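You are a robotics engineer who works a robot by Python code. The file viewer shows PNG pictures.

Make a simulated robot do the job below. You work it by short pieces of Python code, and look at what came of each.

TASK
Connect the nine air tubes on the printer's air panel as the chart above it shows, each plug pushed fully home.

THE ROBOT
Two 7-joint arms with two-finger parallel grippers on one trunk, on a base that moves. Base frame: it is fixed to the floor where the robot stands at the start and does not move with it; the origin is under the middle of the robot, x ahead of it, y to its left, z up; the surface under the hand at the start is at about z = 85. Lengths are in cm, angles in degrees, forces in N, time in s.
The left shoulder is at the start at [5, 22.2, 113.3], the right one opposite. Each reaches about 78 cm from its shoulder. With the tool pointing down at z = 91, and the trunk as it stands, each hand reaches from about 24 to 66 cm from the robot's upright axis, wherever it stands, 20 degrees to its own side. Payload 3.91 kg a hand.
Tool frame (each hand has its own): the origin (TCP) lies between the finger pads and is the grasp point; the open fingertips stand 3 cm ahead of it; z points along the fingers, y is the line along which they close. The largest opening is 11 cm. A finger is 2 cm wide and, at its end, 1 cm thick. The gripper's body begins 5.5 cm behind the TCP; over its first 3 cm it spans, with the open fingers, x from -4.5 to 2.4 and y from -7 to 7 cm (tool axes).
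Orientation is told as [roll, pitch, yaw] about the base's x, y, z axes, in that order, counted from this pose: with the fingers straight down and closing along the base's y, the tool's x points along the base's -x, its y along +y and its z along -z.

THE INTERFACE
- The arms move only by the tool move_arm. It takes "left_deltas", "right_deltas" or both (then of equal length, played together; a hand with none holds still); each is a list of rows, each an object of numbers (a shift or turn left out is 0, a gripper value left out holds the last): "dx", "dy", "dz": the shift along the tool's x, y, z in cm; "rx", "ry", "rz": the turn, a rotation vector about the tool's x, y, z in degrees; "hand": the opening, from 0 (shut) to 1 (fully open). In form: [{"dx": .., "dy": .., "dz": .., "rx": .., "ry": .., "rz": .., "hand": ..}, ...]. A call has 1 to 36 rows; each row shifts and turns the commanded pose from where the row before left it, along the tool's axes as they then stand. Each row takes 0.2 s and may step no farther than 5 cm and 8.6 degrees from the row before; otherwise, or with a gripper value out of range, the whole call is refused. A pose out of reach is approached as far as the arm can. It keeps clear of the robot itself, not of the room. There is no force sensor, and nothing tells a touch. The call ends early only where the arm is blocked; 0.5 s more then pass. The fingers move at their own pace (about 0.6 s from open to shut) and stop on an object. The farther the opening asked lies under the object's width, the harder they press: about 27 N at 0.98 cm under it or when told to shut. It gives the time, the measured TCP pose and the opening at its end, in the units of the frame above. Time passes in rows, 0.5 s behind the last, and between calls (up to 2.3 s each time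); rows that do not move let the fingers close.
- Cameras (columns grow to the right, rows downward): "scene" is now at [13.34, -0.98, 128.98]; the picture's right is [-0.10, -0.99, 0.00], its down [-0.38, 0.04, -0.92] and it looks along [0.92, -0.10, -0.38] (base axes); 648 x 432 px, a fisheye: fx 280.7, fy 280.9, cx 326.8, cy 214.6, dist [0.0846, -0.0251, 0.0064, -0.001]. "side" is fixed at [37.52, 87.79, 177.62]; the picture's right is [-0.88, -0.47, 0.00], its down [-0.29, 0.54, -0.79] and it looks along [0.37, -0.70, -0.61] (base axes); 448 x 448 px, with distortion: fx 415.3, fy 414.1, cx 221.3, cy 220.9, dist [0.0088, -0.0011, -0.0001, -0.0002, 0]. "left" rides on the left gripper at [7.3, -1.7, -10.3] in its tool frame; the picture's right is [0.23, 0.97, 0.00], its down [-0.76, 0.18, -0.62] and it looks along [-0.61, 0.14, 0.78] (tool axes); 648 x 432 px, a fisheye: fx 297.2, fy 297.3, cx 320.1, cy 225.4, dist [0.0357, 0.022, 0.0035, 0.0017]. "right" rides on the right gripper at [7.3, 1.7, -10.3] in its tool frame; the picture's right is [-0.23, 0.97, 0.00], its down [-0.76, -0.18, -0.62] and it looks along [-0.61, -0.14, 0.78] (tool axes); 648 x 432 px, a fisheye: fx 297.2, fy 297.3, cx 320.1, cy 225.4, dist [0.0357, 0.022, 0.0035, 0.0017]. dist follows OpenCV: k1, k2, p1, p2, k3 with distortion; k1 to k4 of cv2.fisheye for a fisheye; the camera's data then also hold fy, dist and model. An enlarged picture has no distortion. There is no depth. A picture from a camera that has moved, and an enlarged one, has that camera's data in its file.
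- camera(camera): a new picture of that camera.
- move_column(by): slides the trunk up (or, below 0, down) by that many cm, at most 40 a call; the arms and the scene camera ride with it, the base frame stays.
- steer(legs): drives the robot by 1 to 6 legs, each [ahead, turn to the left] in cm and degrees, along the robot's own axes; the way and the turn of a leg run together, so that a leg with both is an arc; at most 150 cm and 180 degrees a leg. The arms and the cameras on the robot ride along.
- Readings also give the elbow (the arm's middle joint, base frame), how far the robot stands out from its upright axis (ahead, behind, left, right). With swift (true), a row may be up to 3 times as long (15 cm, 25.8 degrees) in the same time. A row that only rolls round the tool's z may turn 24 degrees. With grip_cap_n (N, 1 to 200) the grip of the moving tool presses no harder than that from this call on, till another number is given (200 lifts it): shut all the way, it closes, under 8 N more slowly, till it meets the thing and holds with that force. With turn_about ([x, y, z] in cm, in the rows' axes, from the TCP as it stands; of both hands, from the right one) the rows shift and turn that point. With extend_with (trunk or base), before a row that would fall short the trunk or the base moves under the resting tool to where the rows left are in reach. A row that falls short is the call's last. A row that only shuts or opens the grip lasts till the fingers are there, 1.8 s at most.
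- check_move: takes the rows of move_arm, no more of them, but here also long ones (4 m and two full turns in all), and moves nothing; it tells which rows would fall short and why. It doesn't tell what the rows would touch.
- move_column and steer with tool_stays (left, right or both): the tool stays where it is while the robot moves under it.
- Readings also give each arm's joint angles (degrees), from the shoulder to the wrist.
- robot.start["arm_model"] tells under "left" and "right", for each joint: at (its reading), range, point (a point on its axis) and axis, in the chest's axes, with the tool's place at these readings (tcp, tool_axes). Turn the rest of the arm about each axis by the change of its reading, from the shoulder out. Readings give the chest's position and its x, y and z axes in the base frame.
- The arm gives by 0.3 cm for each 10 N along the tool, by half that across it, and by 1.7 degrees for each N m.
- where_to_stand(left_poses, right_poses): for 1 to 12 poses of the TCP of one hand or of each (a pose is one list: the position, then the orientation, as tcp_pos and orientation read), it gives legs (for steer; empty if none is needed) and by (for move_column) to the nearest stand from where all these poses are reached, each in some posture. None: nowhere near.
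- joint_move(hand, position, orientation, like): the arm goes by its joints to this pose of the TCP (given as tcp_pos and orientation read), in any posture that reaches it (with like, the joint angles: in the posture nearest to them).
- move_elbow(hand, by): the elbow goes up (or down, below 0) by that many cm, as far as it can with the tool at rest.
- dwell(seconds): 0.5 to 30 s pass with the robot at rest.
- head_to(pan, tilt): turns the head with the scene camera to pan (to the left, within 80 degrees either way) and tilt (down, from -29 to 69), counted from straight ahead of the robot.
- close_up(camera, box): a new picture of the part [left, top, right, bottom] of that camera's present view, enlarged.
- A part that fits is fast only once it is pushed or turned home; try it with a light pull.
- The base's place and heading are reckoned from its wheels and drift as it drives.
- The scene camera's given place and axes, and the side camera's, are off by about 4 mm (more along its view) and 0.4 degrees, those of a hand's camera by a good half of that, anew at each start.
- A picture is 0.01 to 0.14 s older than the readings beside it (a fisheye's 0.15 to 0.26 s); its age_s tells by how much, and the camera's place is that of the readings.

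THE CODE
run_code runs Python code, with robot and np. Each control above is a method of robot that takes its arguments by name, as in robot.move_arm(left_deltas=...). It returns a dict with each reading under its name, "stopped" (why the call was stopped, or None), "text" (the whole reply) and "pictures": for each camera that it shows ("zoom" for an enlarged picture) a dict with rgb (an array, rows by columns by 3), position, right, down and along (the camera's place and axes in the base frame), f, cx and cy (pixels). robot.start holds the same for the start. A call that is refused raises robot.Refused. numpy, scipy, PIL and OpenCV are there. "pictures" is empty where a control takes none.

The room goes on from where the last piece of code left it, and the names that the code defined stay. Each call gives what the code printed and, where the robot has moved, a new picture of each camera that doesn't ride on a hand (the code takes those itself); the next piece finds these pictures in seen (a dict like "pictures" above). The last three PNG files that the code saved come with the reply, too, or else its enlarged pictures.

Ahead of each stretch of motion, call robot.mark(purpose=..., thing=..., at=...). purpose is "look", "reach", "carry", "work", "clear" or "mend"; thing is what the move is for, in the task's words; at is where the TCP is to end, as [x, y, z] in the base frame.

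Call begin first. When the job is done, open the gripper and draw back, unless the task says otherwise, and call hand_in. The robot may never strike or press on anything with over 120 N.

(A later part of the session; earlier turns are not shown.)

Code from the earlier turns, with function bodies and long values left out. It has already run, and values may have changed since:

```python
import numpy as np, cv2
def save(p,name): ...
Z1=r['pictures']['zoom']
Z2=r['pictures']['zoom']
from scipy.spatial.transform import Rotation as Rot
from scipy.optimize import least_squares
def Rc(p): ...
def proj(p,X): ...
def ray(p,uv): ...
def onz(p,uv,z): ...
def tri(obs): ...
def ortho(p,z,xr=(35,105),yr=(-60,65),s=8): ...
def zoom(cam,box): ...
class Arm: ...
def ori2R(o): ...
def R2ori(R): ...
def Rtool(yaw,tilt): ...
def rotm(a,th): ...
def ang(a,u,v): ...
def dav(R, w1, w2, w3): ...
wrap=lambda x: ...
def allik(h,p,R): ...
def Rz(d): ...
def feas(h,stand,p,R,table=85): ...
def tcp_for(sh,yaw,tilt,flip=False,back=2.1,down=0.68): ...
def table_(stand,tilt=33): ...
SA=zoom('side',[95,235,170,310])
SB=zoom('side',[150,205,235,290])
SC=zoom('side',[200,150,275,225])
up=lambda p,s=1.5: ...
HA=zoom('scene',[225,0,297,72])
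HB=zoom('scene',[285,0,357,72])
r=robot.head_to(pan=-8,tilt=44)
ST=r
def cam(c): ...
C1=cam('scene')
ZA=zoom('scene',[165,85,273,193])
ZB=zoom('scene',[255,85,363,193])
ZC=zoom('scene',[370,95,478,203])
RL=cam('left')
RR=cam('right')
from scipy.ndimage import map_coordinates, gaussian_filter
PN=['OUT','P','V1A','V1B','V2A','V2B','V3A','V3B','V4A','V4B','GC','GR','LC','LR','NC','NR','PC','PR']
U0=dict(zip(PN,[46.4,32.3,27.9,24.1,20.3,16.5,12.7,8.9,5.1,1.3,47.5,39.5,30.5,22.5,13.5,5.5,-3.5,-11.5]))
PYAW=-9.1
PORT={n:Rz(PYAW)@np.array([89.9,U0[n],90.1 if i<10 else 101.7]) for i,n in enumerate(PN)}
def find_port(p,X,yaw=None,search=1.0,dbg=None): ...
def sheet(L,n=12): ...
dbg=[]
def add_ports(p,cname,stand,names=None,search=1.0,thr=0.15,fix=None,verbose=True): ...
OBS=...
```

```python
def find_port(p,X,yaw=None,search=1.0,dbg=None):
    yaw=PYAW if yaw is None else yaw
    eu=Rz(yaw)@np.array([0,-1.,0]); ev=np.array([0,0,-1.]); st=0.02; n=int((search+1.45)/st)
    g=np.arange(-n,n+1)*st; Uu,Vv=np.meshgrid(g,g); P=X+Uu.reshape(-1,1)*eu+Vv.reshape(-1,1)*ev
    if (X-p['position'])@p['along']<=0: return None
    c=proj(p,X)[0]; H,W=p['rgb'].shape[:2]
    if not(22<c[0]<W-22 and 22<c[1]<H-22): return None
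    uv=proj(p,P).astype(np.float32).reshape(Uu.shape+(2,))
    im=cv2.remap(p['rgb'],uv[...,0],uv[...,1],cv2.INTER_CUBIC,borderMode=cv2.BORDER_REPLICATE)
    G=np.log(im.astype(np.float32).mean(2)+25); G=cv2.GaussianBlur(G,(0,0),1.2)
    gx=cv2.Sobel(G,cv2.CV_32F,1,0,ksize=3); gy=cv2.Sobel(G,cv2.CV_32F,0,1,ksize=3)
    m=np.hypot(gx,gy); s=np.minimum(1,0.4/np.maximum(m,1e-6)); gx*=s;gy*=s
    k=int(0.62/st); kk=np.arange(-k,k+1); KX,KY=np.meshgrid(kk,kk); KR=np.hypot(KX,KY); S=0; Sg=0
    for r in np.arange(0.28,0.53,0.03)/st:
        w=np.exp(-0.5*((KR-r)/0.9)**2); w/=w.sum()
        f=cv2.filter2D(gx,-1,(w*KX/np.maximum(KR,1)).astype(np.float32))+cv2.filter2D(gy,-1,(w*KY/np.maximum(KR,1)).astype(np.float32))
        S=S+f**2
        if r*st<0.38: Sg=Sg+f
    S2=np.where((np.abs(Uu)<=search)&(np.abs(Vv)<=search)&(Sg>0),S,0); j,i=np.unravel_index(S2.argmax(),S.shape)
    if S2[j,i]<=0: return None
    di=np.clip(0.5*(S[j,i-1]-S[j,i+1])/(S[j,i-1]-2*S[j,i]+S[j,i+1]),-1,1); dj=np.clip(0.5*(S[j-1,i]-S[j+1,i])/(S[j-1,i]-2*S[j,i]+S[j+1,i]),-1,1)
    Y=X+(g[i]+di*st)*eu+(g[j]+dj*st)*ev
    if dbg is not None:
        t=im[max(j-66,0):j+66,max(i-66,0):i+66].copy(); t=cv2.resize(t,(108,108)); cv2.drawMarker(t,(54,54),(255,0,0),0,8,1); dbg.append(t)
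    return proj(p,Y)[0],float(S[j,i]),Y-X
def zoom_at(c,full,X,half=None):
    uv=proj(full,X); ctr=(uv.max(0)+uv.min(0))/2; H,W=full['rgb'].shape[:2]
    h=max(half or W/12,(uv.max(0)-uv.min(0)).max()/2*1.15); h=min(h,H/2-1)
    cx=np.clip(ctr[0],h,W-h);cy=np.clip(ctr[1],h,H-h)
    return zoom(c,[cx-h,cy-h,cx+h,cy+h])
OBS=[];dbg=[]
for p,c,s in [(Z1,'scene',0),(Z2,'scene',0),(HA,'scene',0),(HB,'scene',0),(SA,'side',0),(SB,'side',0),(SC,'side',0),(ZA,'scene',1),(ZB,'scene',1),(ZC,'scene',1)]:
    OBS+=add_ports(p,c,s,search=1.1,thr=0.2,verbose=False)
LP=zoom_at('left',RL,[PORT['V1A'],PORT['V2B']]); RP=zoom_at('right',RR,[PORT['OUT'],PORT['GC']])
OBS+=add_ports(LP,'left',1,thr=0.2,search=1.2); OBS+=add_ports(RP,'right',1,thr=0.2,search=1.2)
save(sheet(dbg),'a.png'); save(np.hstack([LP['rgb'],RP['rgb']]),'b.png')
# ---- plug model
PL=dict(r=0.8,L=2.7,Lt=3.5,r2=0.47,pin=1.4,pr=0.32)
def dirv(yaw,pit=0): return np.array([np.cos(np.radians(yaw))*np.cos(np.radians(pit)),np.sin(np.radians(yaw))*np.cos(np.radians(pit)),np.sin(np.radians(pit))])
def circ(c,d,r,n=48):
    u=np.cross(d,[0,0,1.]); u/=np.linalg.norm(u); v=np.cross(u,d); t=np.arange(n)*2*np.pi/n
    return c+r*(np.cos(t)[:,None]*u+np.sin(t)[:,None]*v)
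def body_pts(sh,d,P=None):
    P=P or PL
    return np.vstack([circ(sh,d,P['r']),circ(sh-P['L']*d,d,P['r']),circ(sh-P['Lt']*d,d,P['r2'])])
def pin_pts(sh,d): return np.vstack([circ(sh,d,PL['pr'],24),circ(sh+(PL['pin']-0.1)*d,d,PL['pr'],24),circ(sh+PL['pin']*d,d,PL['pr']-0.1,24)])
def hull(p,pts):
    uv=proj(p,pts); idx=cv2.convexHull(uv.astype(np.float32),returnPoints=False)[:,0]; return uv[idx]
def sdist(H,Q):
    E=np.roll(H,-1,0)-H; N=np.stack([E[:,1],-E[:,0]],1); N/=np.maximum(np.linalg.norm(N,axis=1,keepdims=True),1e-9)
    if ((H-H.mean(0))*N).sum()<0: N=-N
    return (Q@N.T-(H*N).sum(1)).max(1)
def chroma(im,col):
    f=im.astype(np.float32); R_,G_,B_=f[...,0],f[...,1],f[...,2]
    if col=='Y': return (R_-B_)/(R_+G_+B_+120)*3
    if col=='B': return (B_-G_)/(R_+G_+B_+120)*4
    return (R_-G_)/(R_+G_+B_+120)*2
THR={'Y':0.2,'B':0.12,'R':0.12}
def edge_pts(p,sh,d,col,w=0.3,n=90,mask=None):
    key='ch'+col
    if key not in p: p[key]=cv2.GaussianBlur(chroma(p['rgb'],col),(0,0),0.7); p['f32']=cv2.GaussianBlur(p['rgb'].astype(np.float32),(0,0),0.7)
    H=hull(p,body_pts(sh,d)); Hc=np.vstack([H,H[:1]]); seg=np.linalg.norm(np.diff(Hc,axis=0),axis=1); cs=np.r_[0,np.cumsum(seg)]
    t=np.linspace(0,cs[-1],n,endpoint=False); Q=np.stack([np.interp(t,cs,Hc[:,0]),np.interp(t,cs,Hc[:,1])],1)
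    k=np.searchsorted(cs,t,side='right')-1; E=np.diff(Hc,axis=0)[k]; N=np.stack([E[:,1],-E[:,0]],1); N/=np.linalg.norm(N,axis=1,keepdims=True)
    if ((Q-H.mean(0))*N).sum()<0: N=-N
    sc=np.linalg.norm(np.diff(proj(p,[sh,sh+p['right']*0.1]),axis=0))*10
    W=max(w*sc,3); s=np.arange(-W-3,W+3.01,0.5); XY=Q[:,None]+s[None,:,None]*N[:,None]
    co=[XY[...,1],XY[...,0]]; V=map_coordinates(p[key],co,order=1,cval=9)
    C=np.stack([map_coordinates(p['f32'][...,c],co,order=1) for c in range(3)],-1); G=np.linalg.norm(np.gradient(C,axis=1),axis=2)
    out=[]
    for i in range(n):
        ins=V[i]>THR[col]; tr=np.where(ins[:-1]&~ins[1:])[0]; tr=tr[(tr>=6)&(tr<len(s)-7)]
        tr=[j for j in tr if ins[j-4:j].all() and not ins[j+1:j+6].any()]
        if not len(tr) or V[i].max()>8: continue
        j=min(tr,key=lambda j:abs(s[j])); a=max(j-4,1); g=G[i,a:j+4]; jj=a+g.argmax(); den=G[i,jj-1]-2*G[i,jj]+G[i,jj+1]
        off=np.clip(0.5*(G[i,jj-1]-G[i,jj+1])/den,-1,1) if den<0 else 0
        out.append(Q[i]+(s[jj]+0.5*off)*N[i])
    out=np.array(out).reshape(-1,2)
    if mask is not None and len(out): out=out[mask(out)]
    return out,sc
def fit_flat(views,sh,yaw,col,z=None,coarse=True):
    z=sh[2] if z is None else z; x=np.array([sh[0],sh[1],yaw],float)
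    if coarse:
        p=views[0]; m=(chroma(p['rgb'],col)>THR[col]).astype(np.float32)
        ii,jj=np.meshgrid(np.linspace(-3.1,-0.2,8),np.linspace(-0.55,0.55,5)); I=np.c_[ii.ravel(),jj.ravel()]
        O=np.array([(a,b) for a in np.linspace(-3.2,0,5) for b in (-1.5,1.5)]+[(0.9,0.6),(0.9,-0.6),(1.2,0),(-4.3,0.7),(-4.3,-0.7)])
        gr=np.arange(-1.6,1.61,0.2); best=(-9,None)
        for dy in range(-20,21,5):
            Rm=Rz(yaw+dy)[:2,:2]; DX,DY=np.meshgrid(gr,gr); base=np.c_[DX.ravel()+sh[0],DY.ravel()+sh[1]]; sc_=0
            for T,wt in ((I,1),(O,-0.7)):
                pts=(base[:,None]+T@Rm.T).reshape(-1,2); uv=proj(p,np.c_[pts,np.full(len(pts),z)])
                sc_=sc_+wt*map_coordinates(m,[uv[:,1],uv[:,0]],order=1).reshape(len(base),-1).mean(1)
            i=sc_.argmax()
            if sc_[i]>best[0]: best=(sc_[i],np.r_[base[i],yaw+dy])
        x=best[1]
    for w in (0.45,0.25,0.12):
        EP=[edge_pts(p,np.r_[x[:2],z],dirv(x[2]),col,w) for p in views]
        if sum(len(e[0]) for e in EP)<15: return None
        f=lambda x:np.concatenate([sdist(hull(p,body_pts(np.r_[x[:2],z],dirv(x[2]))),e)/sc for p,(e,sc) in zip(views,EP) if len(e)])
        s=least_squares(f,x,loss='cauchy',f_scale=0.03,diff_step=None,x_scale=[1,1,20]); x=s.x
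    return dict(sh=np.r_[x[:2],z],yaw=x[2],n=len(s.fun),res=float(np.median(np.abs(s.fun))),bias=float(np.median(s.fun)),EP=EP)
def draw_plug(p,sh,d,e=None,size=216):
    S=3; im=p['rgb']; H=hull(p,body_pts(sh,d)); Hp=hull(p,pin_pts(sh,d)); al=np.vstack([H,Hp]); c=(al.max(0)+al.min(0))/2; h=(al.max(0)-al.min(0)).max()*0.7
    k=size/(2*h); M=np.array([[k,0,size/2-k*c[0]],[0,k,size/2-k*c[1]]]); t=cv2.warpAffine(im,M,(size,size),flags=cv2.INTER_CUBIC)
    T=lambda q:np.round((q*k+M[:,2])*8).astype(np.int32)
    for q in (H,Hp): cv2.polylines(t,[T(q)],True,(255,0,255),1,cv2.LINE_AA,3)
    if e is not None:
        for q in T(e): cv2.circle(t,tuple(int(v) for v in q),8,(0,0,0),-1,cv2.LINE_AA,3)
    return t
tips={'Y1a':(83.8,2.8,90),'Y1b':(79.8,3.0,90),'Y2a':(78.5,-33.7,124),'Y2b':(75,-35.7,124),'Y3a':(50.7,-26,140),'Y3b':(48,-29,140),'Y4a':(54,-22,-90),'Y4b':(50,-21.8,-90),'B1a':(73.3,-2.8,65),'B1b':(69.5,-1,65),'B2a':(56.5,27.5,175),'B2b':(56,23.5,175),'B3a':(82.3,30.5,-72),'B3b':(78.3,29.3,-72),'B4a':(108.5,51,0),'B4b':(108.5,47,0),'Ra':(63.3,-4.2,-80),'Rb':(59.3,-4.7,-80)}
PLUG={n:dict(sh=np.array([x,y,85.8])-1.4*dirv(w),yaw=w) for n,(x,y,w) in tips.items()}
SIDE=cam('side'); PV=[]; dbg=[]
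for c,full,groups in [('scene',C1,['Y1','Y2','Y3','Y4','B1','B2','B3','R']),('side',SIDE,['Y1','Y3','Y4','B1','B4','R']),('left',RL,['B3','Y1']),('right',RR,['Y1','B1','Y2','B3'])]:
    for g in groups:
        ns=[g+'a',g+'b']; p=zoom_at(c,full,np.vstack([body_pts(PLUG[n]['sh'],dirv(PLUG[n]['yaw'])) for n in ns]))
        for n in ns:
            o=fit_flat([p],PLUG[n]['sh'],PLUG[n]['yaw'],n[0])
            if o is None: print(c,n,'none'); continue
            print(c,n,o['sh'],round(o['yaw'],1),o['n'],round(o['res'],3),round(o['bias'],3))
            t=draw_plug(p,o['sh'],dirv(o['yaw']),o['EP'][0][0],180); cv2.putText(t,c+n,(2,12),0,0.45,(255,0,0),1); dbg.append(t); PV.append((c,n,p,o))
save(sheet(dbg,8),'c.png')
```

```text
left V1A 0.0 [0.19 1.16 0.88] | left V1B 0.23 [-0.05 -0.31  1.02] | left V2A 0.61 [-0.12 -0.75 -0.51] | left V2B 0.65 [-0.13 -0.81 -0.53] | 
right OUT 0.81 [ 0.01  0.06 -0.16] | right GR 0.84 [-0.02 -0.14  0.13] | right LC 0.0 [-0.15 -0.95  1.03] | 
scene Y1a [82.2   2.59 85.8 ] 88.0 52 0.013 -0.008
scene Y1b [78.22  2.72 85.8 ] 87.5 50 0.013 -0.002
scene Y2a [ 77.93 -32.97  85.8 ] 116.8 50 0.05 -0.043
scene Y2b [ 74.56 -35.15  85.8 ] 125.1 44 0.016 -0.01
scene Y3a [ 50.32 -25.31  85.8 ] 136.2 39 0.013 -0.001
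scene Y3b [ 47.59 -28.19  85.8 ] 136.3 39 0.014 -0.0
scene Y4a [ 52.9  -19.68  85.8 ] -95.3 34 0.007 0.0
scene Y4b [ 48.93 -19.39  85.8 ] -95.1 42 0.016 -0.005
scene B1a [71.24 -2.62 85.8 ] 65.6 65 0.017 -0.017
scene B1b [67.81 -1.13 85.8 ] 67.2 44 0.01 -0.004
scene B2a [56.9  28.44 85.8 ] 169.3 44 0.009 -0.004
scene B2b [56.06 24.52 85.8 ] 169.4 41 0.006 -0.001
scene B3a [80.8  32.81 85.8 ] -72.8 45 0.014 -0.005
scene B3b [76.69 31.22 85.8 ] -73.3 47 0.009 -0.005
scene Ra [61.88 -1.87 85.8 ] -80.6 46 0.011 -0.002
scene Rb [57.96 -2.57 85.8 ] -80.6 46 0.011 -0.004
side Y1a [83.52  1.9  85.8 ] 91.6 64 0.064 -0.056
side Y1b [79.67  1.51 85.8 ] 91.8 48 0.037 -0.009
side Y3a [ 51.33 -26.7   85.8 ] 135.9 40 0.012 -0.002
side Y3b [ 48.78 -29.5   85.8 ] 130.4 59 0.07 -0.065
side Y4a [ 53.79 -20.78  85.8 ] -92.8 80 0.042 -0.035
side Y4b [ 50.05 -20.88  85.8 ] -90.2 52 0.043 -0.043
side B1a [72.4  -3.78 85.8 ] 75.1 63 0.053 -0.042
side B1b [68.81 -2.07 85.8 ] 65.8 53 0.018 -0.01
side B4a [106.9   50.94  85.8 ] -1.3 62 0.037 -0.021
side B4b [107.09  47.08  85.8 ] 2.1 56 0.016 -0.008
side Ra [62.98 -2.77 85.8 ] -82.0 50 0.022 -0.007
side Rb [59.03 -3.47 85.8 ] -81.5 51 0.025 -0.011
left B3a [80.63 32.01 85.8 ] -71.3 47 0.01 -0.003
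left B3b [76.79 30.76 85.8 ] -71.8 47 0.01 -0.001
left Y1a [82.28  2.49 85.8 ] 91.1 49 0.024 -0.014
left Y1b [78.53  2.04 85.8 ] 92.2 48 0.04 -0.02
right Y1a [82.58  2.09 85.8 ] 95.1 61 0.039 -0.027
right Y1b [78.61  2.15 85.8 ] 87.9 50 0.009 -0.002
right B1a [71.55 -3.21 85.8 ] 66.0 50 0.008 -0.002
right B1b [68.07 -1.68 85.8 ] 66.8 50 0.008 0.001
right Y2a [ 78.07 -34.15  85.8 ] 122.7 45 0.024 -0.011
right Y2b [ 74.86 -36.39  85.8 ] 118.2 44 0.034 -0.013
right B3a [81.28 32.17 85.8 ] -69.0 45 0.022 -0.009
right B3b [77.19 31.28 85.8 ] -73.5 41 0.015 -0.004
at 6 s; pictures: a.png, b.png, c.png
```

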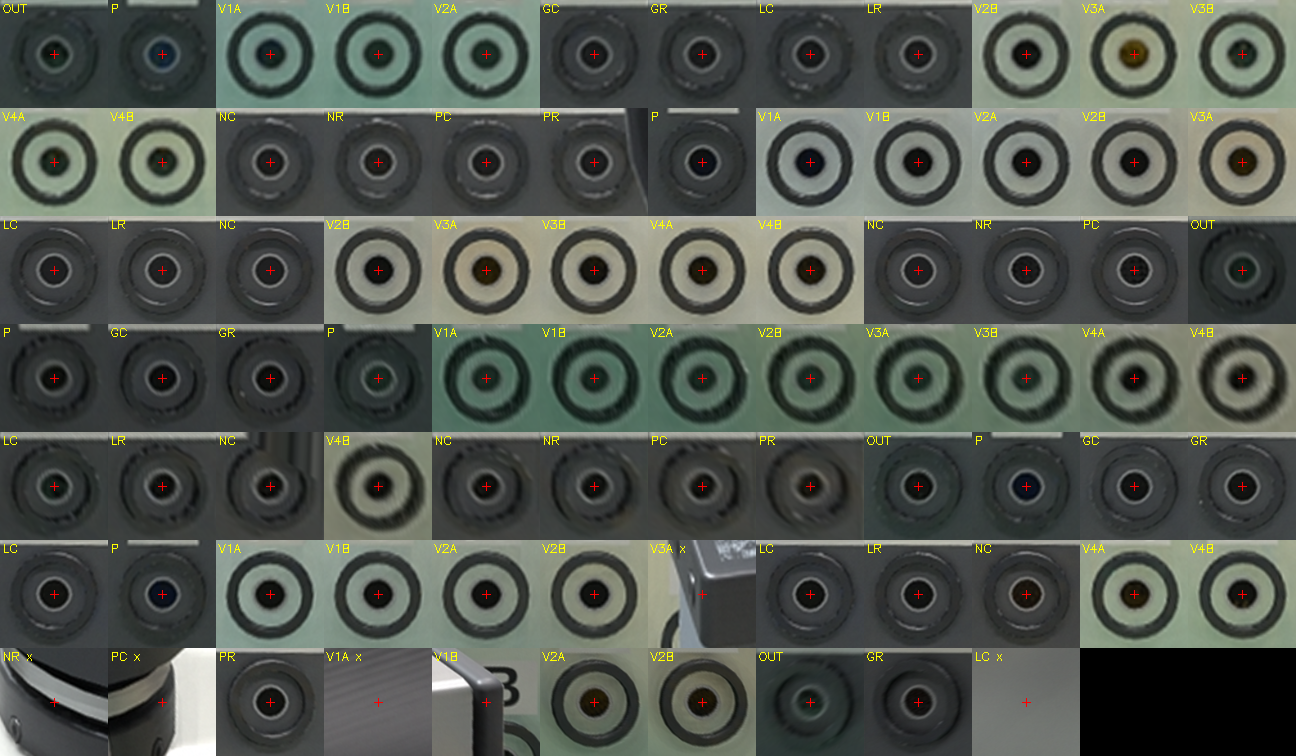

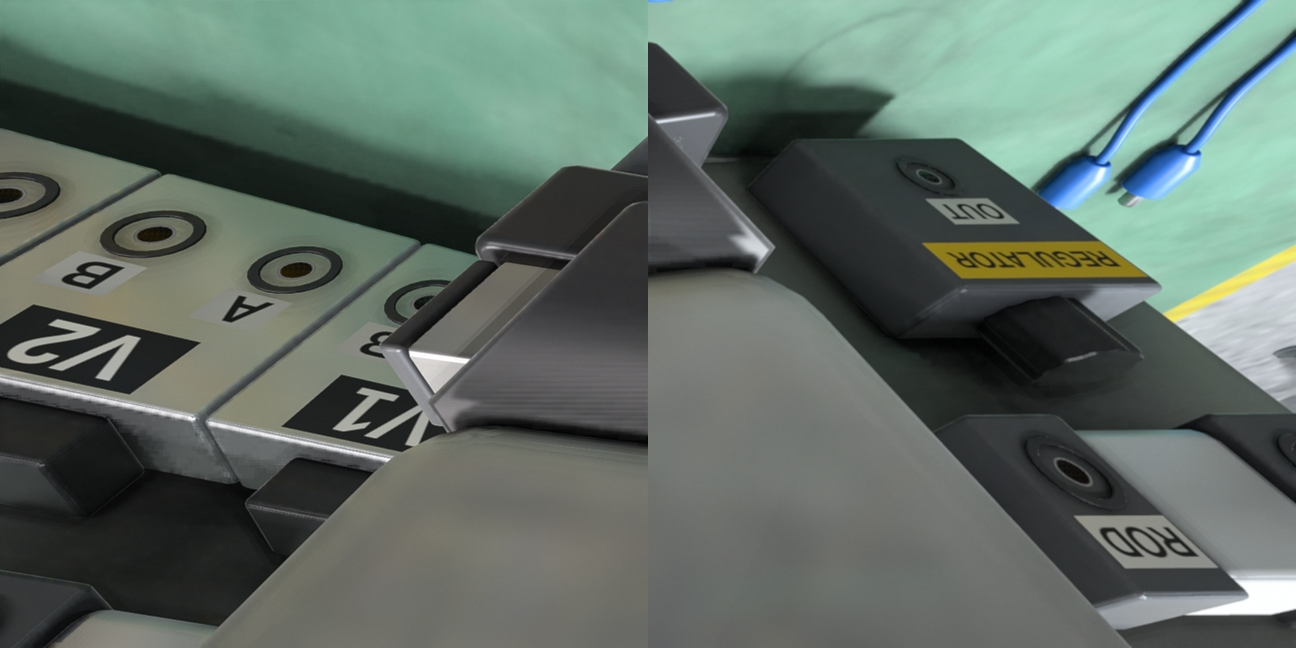

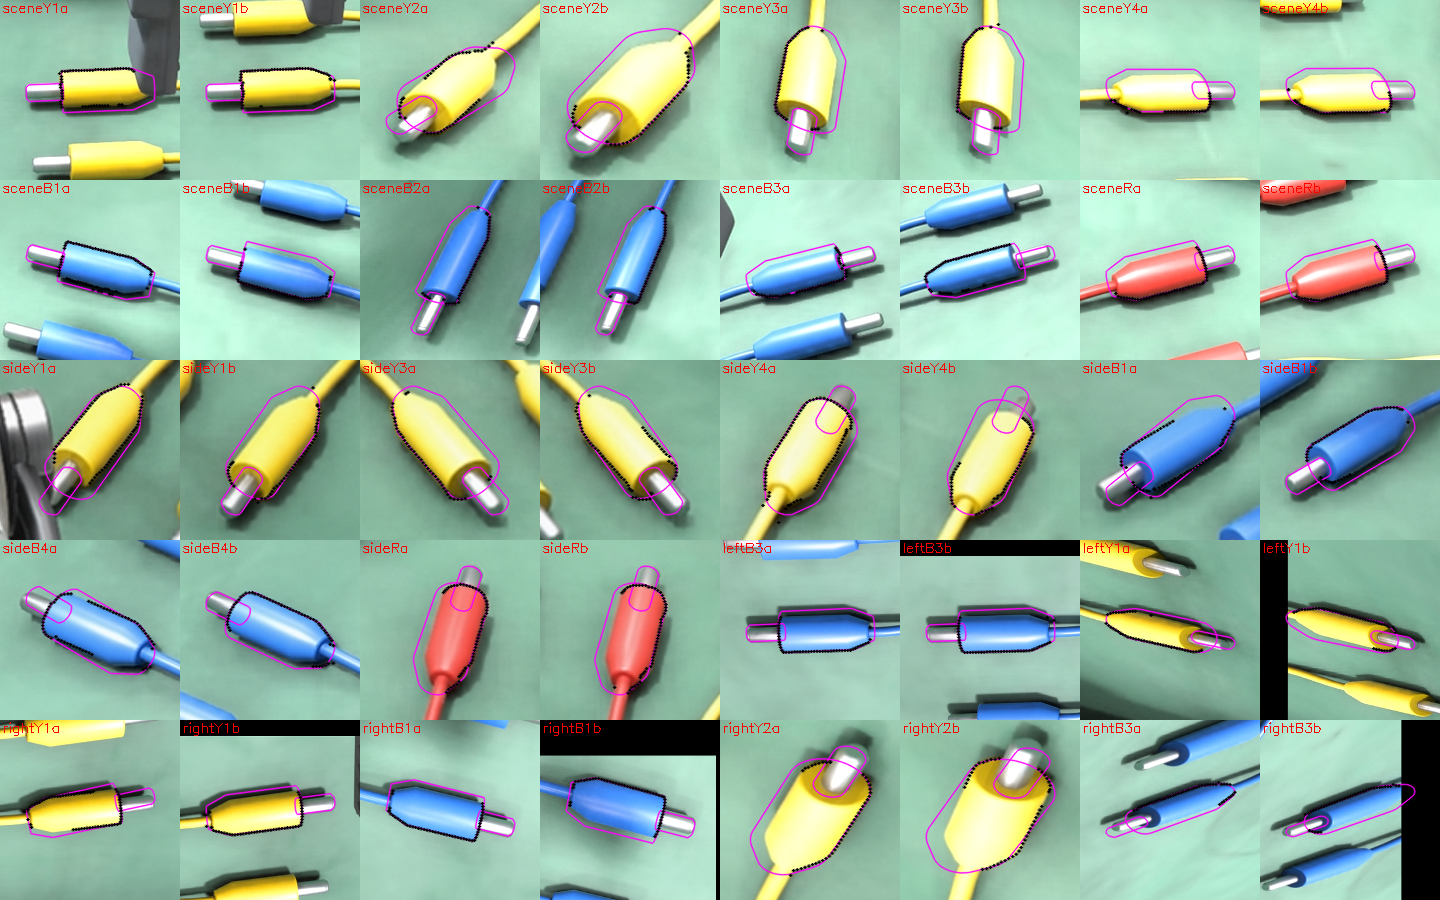

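```python
PL.update(r=0.66,L=2.65,Lt=3.45,r2=0.4,pr=0.275)
def refit():
    global dbg; dbg=[]
    for i,(c,n,p,o) in enumerate(PV):
        o=fit_flat([p],o['sh'],o['yaw'],n[0],z=85.7,coarse=False); PV[i]=(c,n,p,o)
        t=draw_plug(p,o['sh'],dirv(o['yaw']),None,180); cv2.putText(t,c+n,(2,12),0,0.45,(255,0,0),1); dbg.append(t)
refit()
for c,n,p,o in PV:
    if c in('left','right') or n[:2] in('B1','Y4','B2') :
        e,sc=o['EP'][0]
        f=lambda x:sdist(hull(p,body_pts(np.r_[x[:2],85.7],dirv(x[2]),dict(r=x[3],L=x[4],Lt=x[5],r2=x[6]))),e)/sc
        s=least_squares(f,np.r_[o['sh'][:2],o['yaw'],0.66,2.65,3.45,0.4],loss='cauchy',f_scale=0.03); print(c,n,s.x,len(e),np.median(np.abs(s.fun)).round(3))
save(sheet(dbg,8),'c.png')
```

```text
scene Y4a [ 52.84 -19.74 -93.83   0.71   2.56   3.33   0.43] 54 0.006
scene Y4b [ 48.87 -19.46 -93.96   0.69   2.6    3.34   0.41] 66 0.004
scene B1a [71.43 -2.69 66.24  0.7   2.56  3.38  0.4 ] 61 0.005
scene B1b [67.78 -1.13 66.28  0.7   2.6   3.38  0.39] 64 0.003
scene B2a [ 56.9   28.37 168.91   0.69   2.59   3.39   0.39] 81 0.004
scene B2b [ 56.13  24.44 169.09   0.7    2.58   3.38   0.39] 81 0.003
side Y4a [ 53.9  -21.05 -93.73   0.68   2.7    3.36   0.43] 84 0.008
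side Y4b [ 49.88 -20.73 -93.99   0.68   2.59   3.31   0.44] 85 0.008
side B1a [72.58 -3.84 67.82  0.71  2.53  3.47  0.29] 81 0.016
side B1b [68.9  -2.25 67.49  0.71  2.48  3.45  0.33] 82 0.016
left B3a [ 80.83  32.   -71.66   0.7    2.58   3.37   0.44] 87 0.005
left B3b [ 76.97  30.74 -72.19   0.7    2.58   3.38   0.43] 86 0.003
left Y1a [82.55  2.05 88.5   0.69  2.58  3.36  0.4 ] 83 0.003
left Y1b [78.56  2.14 88.42  0.7   2.56  3.35  0.39] 83 0.003
right Y1a [82.82  2.11 88.51  0.71  2.62  3.43  0.41] 86 0.002
right Y1b [78.78  2.21 88.49  0.71  2.62  3.42  0.41] 83 0.002
right B1a [71.68 -3.23 66.43  0.7   2.62  3.42  0.4 ] 86 0.002
right B1b [68.   -1.62 66.51  0.7   2.62  3.42  0.4 ] 85 0.002
right Y2a [ 78.14 -34.16 123.87   0.71   2.51   3.27   0.43] 76 0.003
right Y2b [ 74.78 -36.42 123.86   0.71   2.53   3.37   0.39] 69 0.004
right B3a [ 81.08  32.41 -72.23   0.7    2.63   3.41   0.39] 81 0.005
right B3b [ 77.19  31.18 -72.69   0.7    2.62   3.31   0.45] 77 0.005
at 6 s; pictures: c.png
```

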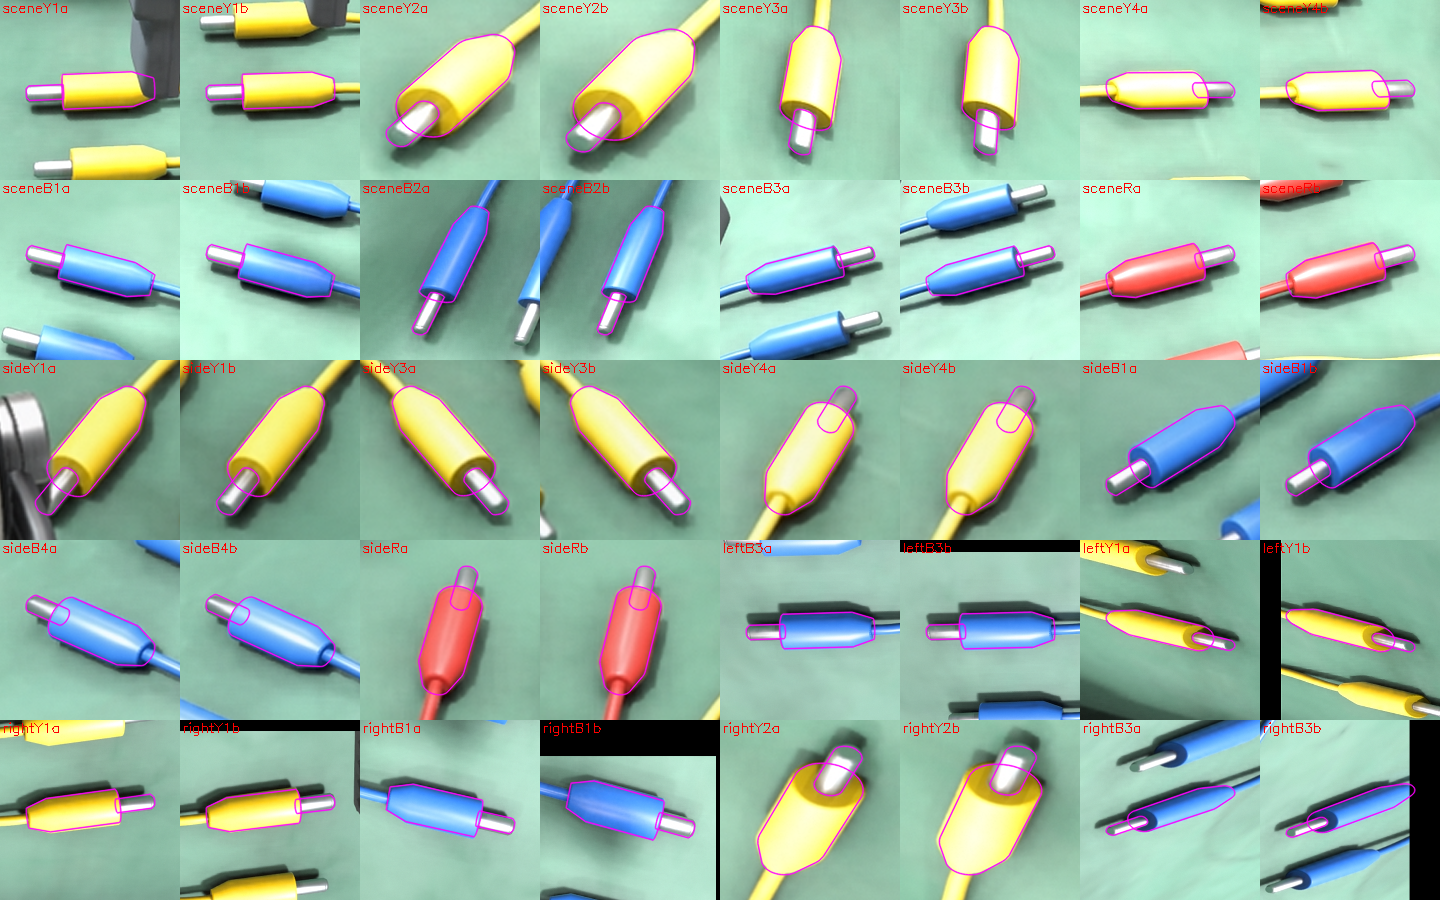

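```python
PL.update(r=0.7,L=2.6,Lt=3.4,r2=0.4,pr=0.275); refit()
OBS=[o for o in OBS if not(o['cam']=='left' and o['name']=='V1B')]
def plug_obs(p,c,stand,name,o):
    d=dirv(o['yaw']); return [dict(p=p,cam=c,stand=stand,name=name+':'+k,uv=proj(p,o['sh']-l*d)[0]) for k,l in (('s',0),('r',3.4))]
for c,n,p,o in PV: OBS+=plug_obs(p,c,0 if c=='side' else 1,n,o)
# world = panel frame: origin under V1A, x into the panel, y to the left
PAR=dict(zl=[90.1],zu=[101.7],zt=[85.7],uo=[18.5,4.3,19.6],pitch=[3.8,17,8.2],dep=[0,0,0])
PRI=dict(zl=[5],zu=[5],zt=[0.6],uo=[1,1,1],pitch=[0.05,0.2,0.1],dep=[0.5,0.5,0.5])
for c,(t,ta,a) in dict(scene=(0.35,0.6,0.35),side=(0.35,0.6,0.35),left=(0.2,0.3,0.2),right=(0.2,0.3,0.2)).items():
    PAR['m_'+c]=[0]*6; PRI['m_'+c]=[t,t,ta,a,a,a]
v=PORT['V1A']
for s in (0,1): PAR['s%d'%s]=[v[0],v[1],PYAW]; PRI['s%d'%s]=[10,10,10]
PAR={k:np.array(v,float) for k,v in PAR.items()}; MU={k:v.copy() for k,v in PAR.items()}
def port_w(n,P):
    i=PN.index(n)
    if n=='OUT': return np.array([P['dep'][0],P['uo'][0],P['zl'][0]])
    if n=='P': return np.array([P['dep'][1],P['uo'][1],P['zl'][0]])
    if i<10: return np.array([0,-(i-2)*P['pitch'][0],P['zl'][0]])
    return np.array([P['dep'][2],P['uo'][2]-((i-10)//2)*P['pitch'][1]-(i%2)*P['pitch'][2],P['zu'][0]])
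def w2s(X,s,P=None):
    t=(P or PAR)['s%d'%s]; return np.asarray(X)@Rz(t[2]).T+[t[0],t[1],0]
def s2w(X,s,P=None):
    t=(P or PAR)['s%d'%s]; return (np.asarray(X)-[t[0],t[1],0])@Rz(t[2])
def snap(p,c): return 'n_%s_%s'%(c,'_'.join('%.2f'%v for v in np.r_[p['position'],p['along']*10]))
def fixcam(p,c,P=None,noise=True):
    P=P or PAR; m=P['m_'+c]; k=snap(p,c)
    if noise and k in P: m=m+P[k]
    R=Rc(p); q={a:b for a,b in p.items()}; q['position']=p['position']+m[:3]@R
    R2=Rot.from_rotvec(np.radians(m[3:])).as_matrix().T@R; q['right'],q['down'],q['along']=R2; return q
def pt_w(name,P):
    if ':' in name:
        n,k=name.split(':'); v=P['p_'+n]; return np.array([v[0],v[1],P['zt'][0]])-(3.4 if k=='r' else 0)*dirv(v[2])
    return port_w(name,P)
def ba(verbose=True,only=None):
    global PYAW
    groups={}
    for o in OBS:
        k=snap(o['p'],o['cam'])
        if o['cam']!='side' and k not in PAR: PAR[k]=np.zeros(6);MU[k]=np.zeros(6);PRI[k]=[0.07]*3+[0.07]*3
        if 'dc' not in o: o['dc']=Rc(o['p'])@ray(o['p'],o['uv'])[0]
        if ':' in o['name']:
            n=o['name'].split(':')[0]
            if 'p_'+n not in PAR:
                PAR['p_'+n]=np.r_[s2w(PLUG[n]['sh'],o['stand'])[:2],PLUG[n]['yaw']-PAR['s%d'%o['stand']][2]]; MU['p_'+n]=PAR['p_'+n].copy(); PRI['p_'+n]=[20,20,50]
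        groups.setdefault((k,o['cam'],o['stand']),[]).append(o)
    keys=[k for k in PAR if only is None or only(k)]; idx=np.cumsum([0]+[len(PAR[k]) for k in keys]); sl={k:slice(idx[i],idx[i+1]) for i,k in enumerate(keys)}
    x0=np.concatenate([PAR[k] for k in keys]); mu=np.concatenate([MU[k] for k in keys]); sg=np.concatenate([PRI[k] for k in keys])
    def unpack(x):
        P=dict(PAR); P.update({k:x[sl[k]] for k in keys}); return P
    GL=list(groups.items())
    def gres(g,P):
        (k,c,s),L=g; q=fixcam({a:L[0]['p'][a] for a in('position','right','down','along')},c,P)
        X=w2s(np.array([pt_w(o['name'],P) for o in L]),s,P); v=(X-q['position'])@Rc(q).T; D=np.array([o['dc'] for o in L])
        dist=np.linalg.norm(v,axis=1,keepdims=True); sig=np.array([[0.025 if ':' in o['name'] else 0.01] for o in L])+dist*0.0002
        return ((v-D*dist)/sig).ravel()
    deps=[]
    for (k,c,s),L in GL:
        d={k,'m_'+c,'s%d'%s}
        for o in L: d|={'zt','p_'+o['name'].split(':')[0]} if ':' in o['name'] else {'zl','zu','uo','pitch','dep'}
        deps.append([j for kk in d if kk in sl for j in range(sl[kk].start,sl[kk].stop)])
    x=x0.copy()
    for it in range(8):
        Hh=np.diag(1/sg**2); gg=(x-mu)/sg**2; P=unpack(x); RS=[]
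        for g,dp in zip(GL,deps):
            r0=gres(g,P); RS.append(r0)
            if not dp: continue
            J=np.zeros((len(r0),len(dp)))
            for a,j in enumerate(dp):
                x[j]+=1e-4; J[:,a]=(gres(g,P)-r0)/1e-4; x[j]-=1e-4
            nn=np.repeat(np.linalg.norm(r0.reshape(-1,3),axis=1),3); w=np.ones_like(nn) if it<2 else 1/(1+(nn/3)**2)
            Hh[np.ix_(dp,dp)]+=J.T@(J*w[:,None]); gg[dp]+=J.T@(w*r0)
        dx=-np.linalg.solve(Hh,gg); x=x+dx
        if it>2 and np.abs(dx).max()<2e-3: break
    PAR.update({k:x[sl[k]].copy() for k in keys}); sd=np.sqrt(np.diag(np.linalg.inv(Hh)))
    if verbose:
        for k in keys:
            if k[:2] not in('p_','n_'): print(k,PAR[k],'+-',sd[sl[k]])
        for g,r0 in zip(GL,RS):
            nn=np.linalg.norm(r0.reshape(-1,3),axis=1); bad=[(o['name'],round(a,1)) for o,a in zip(g[1],nn) if a>4]
            if verbose>1 or bad: print(g[0][1:],len(nn),np.median(nn).round(2),PAR.get(g[0][0]),bad)
    PYAW=PAR['s%d'%STAND][2]
    for n in PN: PORT[n]=w2s(port_w(n,PAR),STAND)
STAND=1
ba(2)
for n in tips: print(n,PAR['p_'+n],end=' | ')
```

```text
zl [90.04] +- [0.16]
zu [101.82] +- [0.16]
zt [85.74] +- [0.16]
uo [18.48  4.3  19.58] +- [0.05 0.02 0.05]
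pitch [ 3.79 16.98  8.19] +- [0.01 0.04 0.02]
dep [-0.   -0.   -0.01] +- [0.03 0.02 0.03]
m_scene [ 0.12 -0.22 -0.07  0.06  0.44 -0.08] +- [0.16 0.13 0.16 0.09 0.09 0.08]
m_side [ 0.19  0.18  0.06 -0.12  0.2  -0.06] +- [0.24 0.17 0.27 0.06 0.11 0.1 ]
m_left [ 0.13  0.13 -0.09  0.03 -0.03 -0.01] +- [0.15 0.13 0.18 0.14 0.16 0.11]
m_right [-0.1  -0.12  0.11 -0.09  0.09 -0.03] +- [0.15 0.13 0.17 0.12 0.09 0.1 ]
s0 [92.85 12.91 -9.41] +- [0.22 0.2  0.13]
s1 [92.73 13.07 -9.47] +- [0.17 0.15 0.11]
('scene', 0) 18 0.24 [-0.    0.    0.    0.    0.01 -0.  ] []
('scene', 0) 17 0.3 [ 0.   -0.03 -0.03  0.05 -0.    0.01] []
('side', 0) 45 0.2 None []
('scene', 1) 48 0.35 [ 0.01  0.02  0.02 -0.05  0.01 -0.01] []
('left', 1) 10 0.28 [ 0.02  0.02 -0.    0.   -0.   -0.  ] []
('right', 1) 18 0.37 [-0.01 -0.01  0.01 -0.01  0.01 -0.  ] []
Y1a [ -8.1  -12.58  97.98] | Y1b [-12.08 -13.14  98.01] | Y2a [ -6.77 -48.77 133.35] | Y2b [ -9.68 -51.54 133.52] | Y3a [-35.29 -45.54 145.82] | Y3b [-37.53 -48.87 145.66] | Y4a [-33.77 -39.59 -84.68] | Y4b [-37.78 -39.95 -84.71] | B1a [-18.14 -19.62  75.98] | B1b [-22.01 -18.66  76.  ] | B2a [-37.62   8.73 178.35] | B2b [-37.74   4.75 178.34] | B3a [-14.78  16.85 -62.56] | B3b [-18.4   14.97 -62.96] | B4a [ 6.83 39.79 13.17] | B4b [ 7.68 35.86 12.41] | Ra [-27.79 -20.39 -70.53] | Rb [-31.56 -21.72 -70.63] |
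at 6 s; pictures: none, as the robot has not moved
```

```python
MU['pitch']=np.array([3.8,17,8.2]);PRI['pitch']=[0.002,0.005,0.003];PRI['dep']=[0.003]*3
ba(0)
def pose(r,h): return np.array(r[h+'_tcp_pos'],float),ori2R(r[h+'_orientation'])
GZ=zoom('scene',[330,95,450,215]); GS=zoom('side',[228,170,303,245]); GL_=zoom('side',[168,275,248,355])
def overlay(p,c,h,pts_lines,r=None,s=1.5):
    q=fixcam(p,c); P,R=pose(r or ST,h); im=up(p,s)
    for L in pts_lines:
        X=P+np.array(L,float)@R.T
        if c=='side': X=w2s(s2w(X,STAND),0)
        uv=(proj(q,X)+0.5)*s-0.5; cv2.polylines(im,[np.round(uv*8).astype(np.int32)],False,(255,0,0),1,cv2.LINE_AA,3)
    return im
def box(x,y,z):
    L=[]
    for zz in z: L.append([(x[0],y[0],zz),(x[1],y[0],zz),(x[1],y[1],zz),(x[0],y[1],zz),(x[0],y[0],zz)])
    for xx in x:
        for yy in y: L.append([(xx,yy,z[0]),(xx,yy,z[1])])
    return L
M=box((-1,1),(5.5,6.5),(-4,3))+box((-1,1),(-6.5,-5.5),(-4,3))+box((-2.4,2.4),(-5.5,5.5),(-10,-5.5))
save(overlay(GZ,'scene','right',M),'a.png'); save(np.hstack([overlay(GS,'side','right',M,s=2),overlay(GL_,'side','left',M,s=2)]),'b.png')
save(np.vstack([overlay(RR,'right','right',M[:12]),overlay(RL,'left','left',M[:12])]),'c.png')
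```

```text
at 6 s; pictures: a.png, b.png, c.png
```

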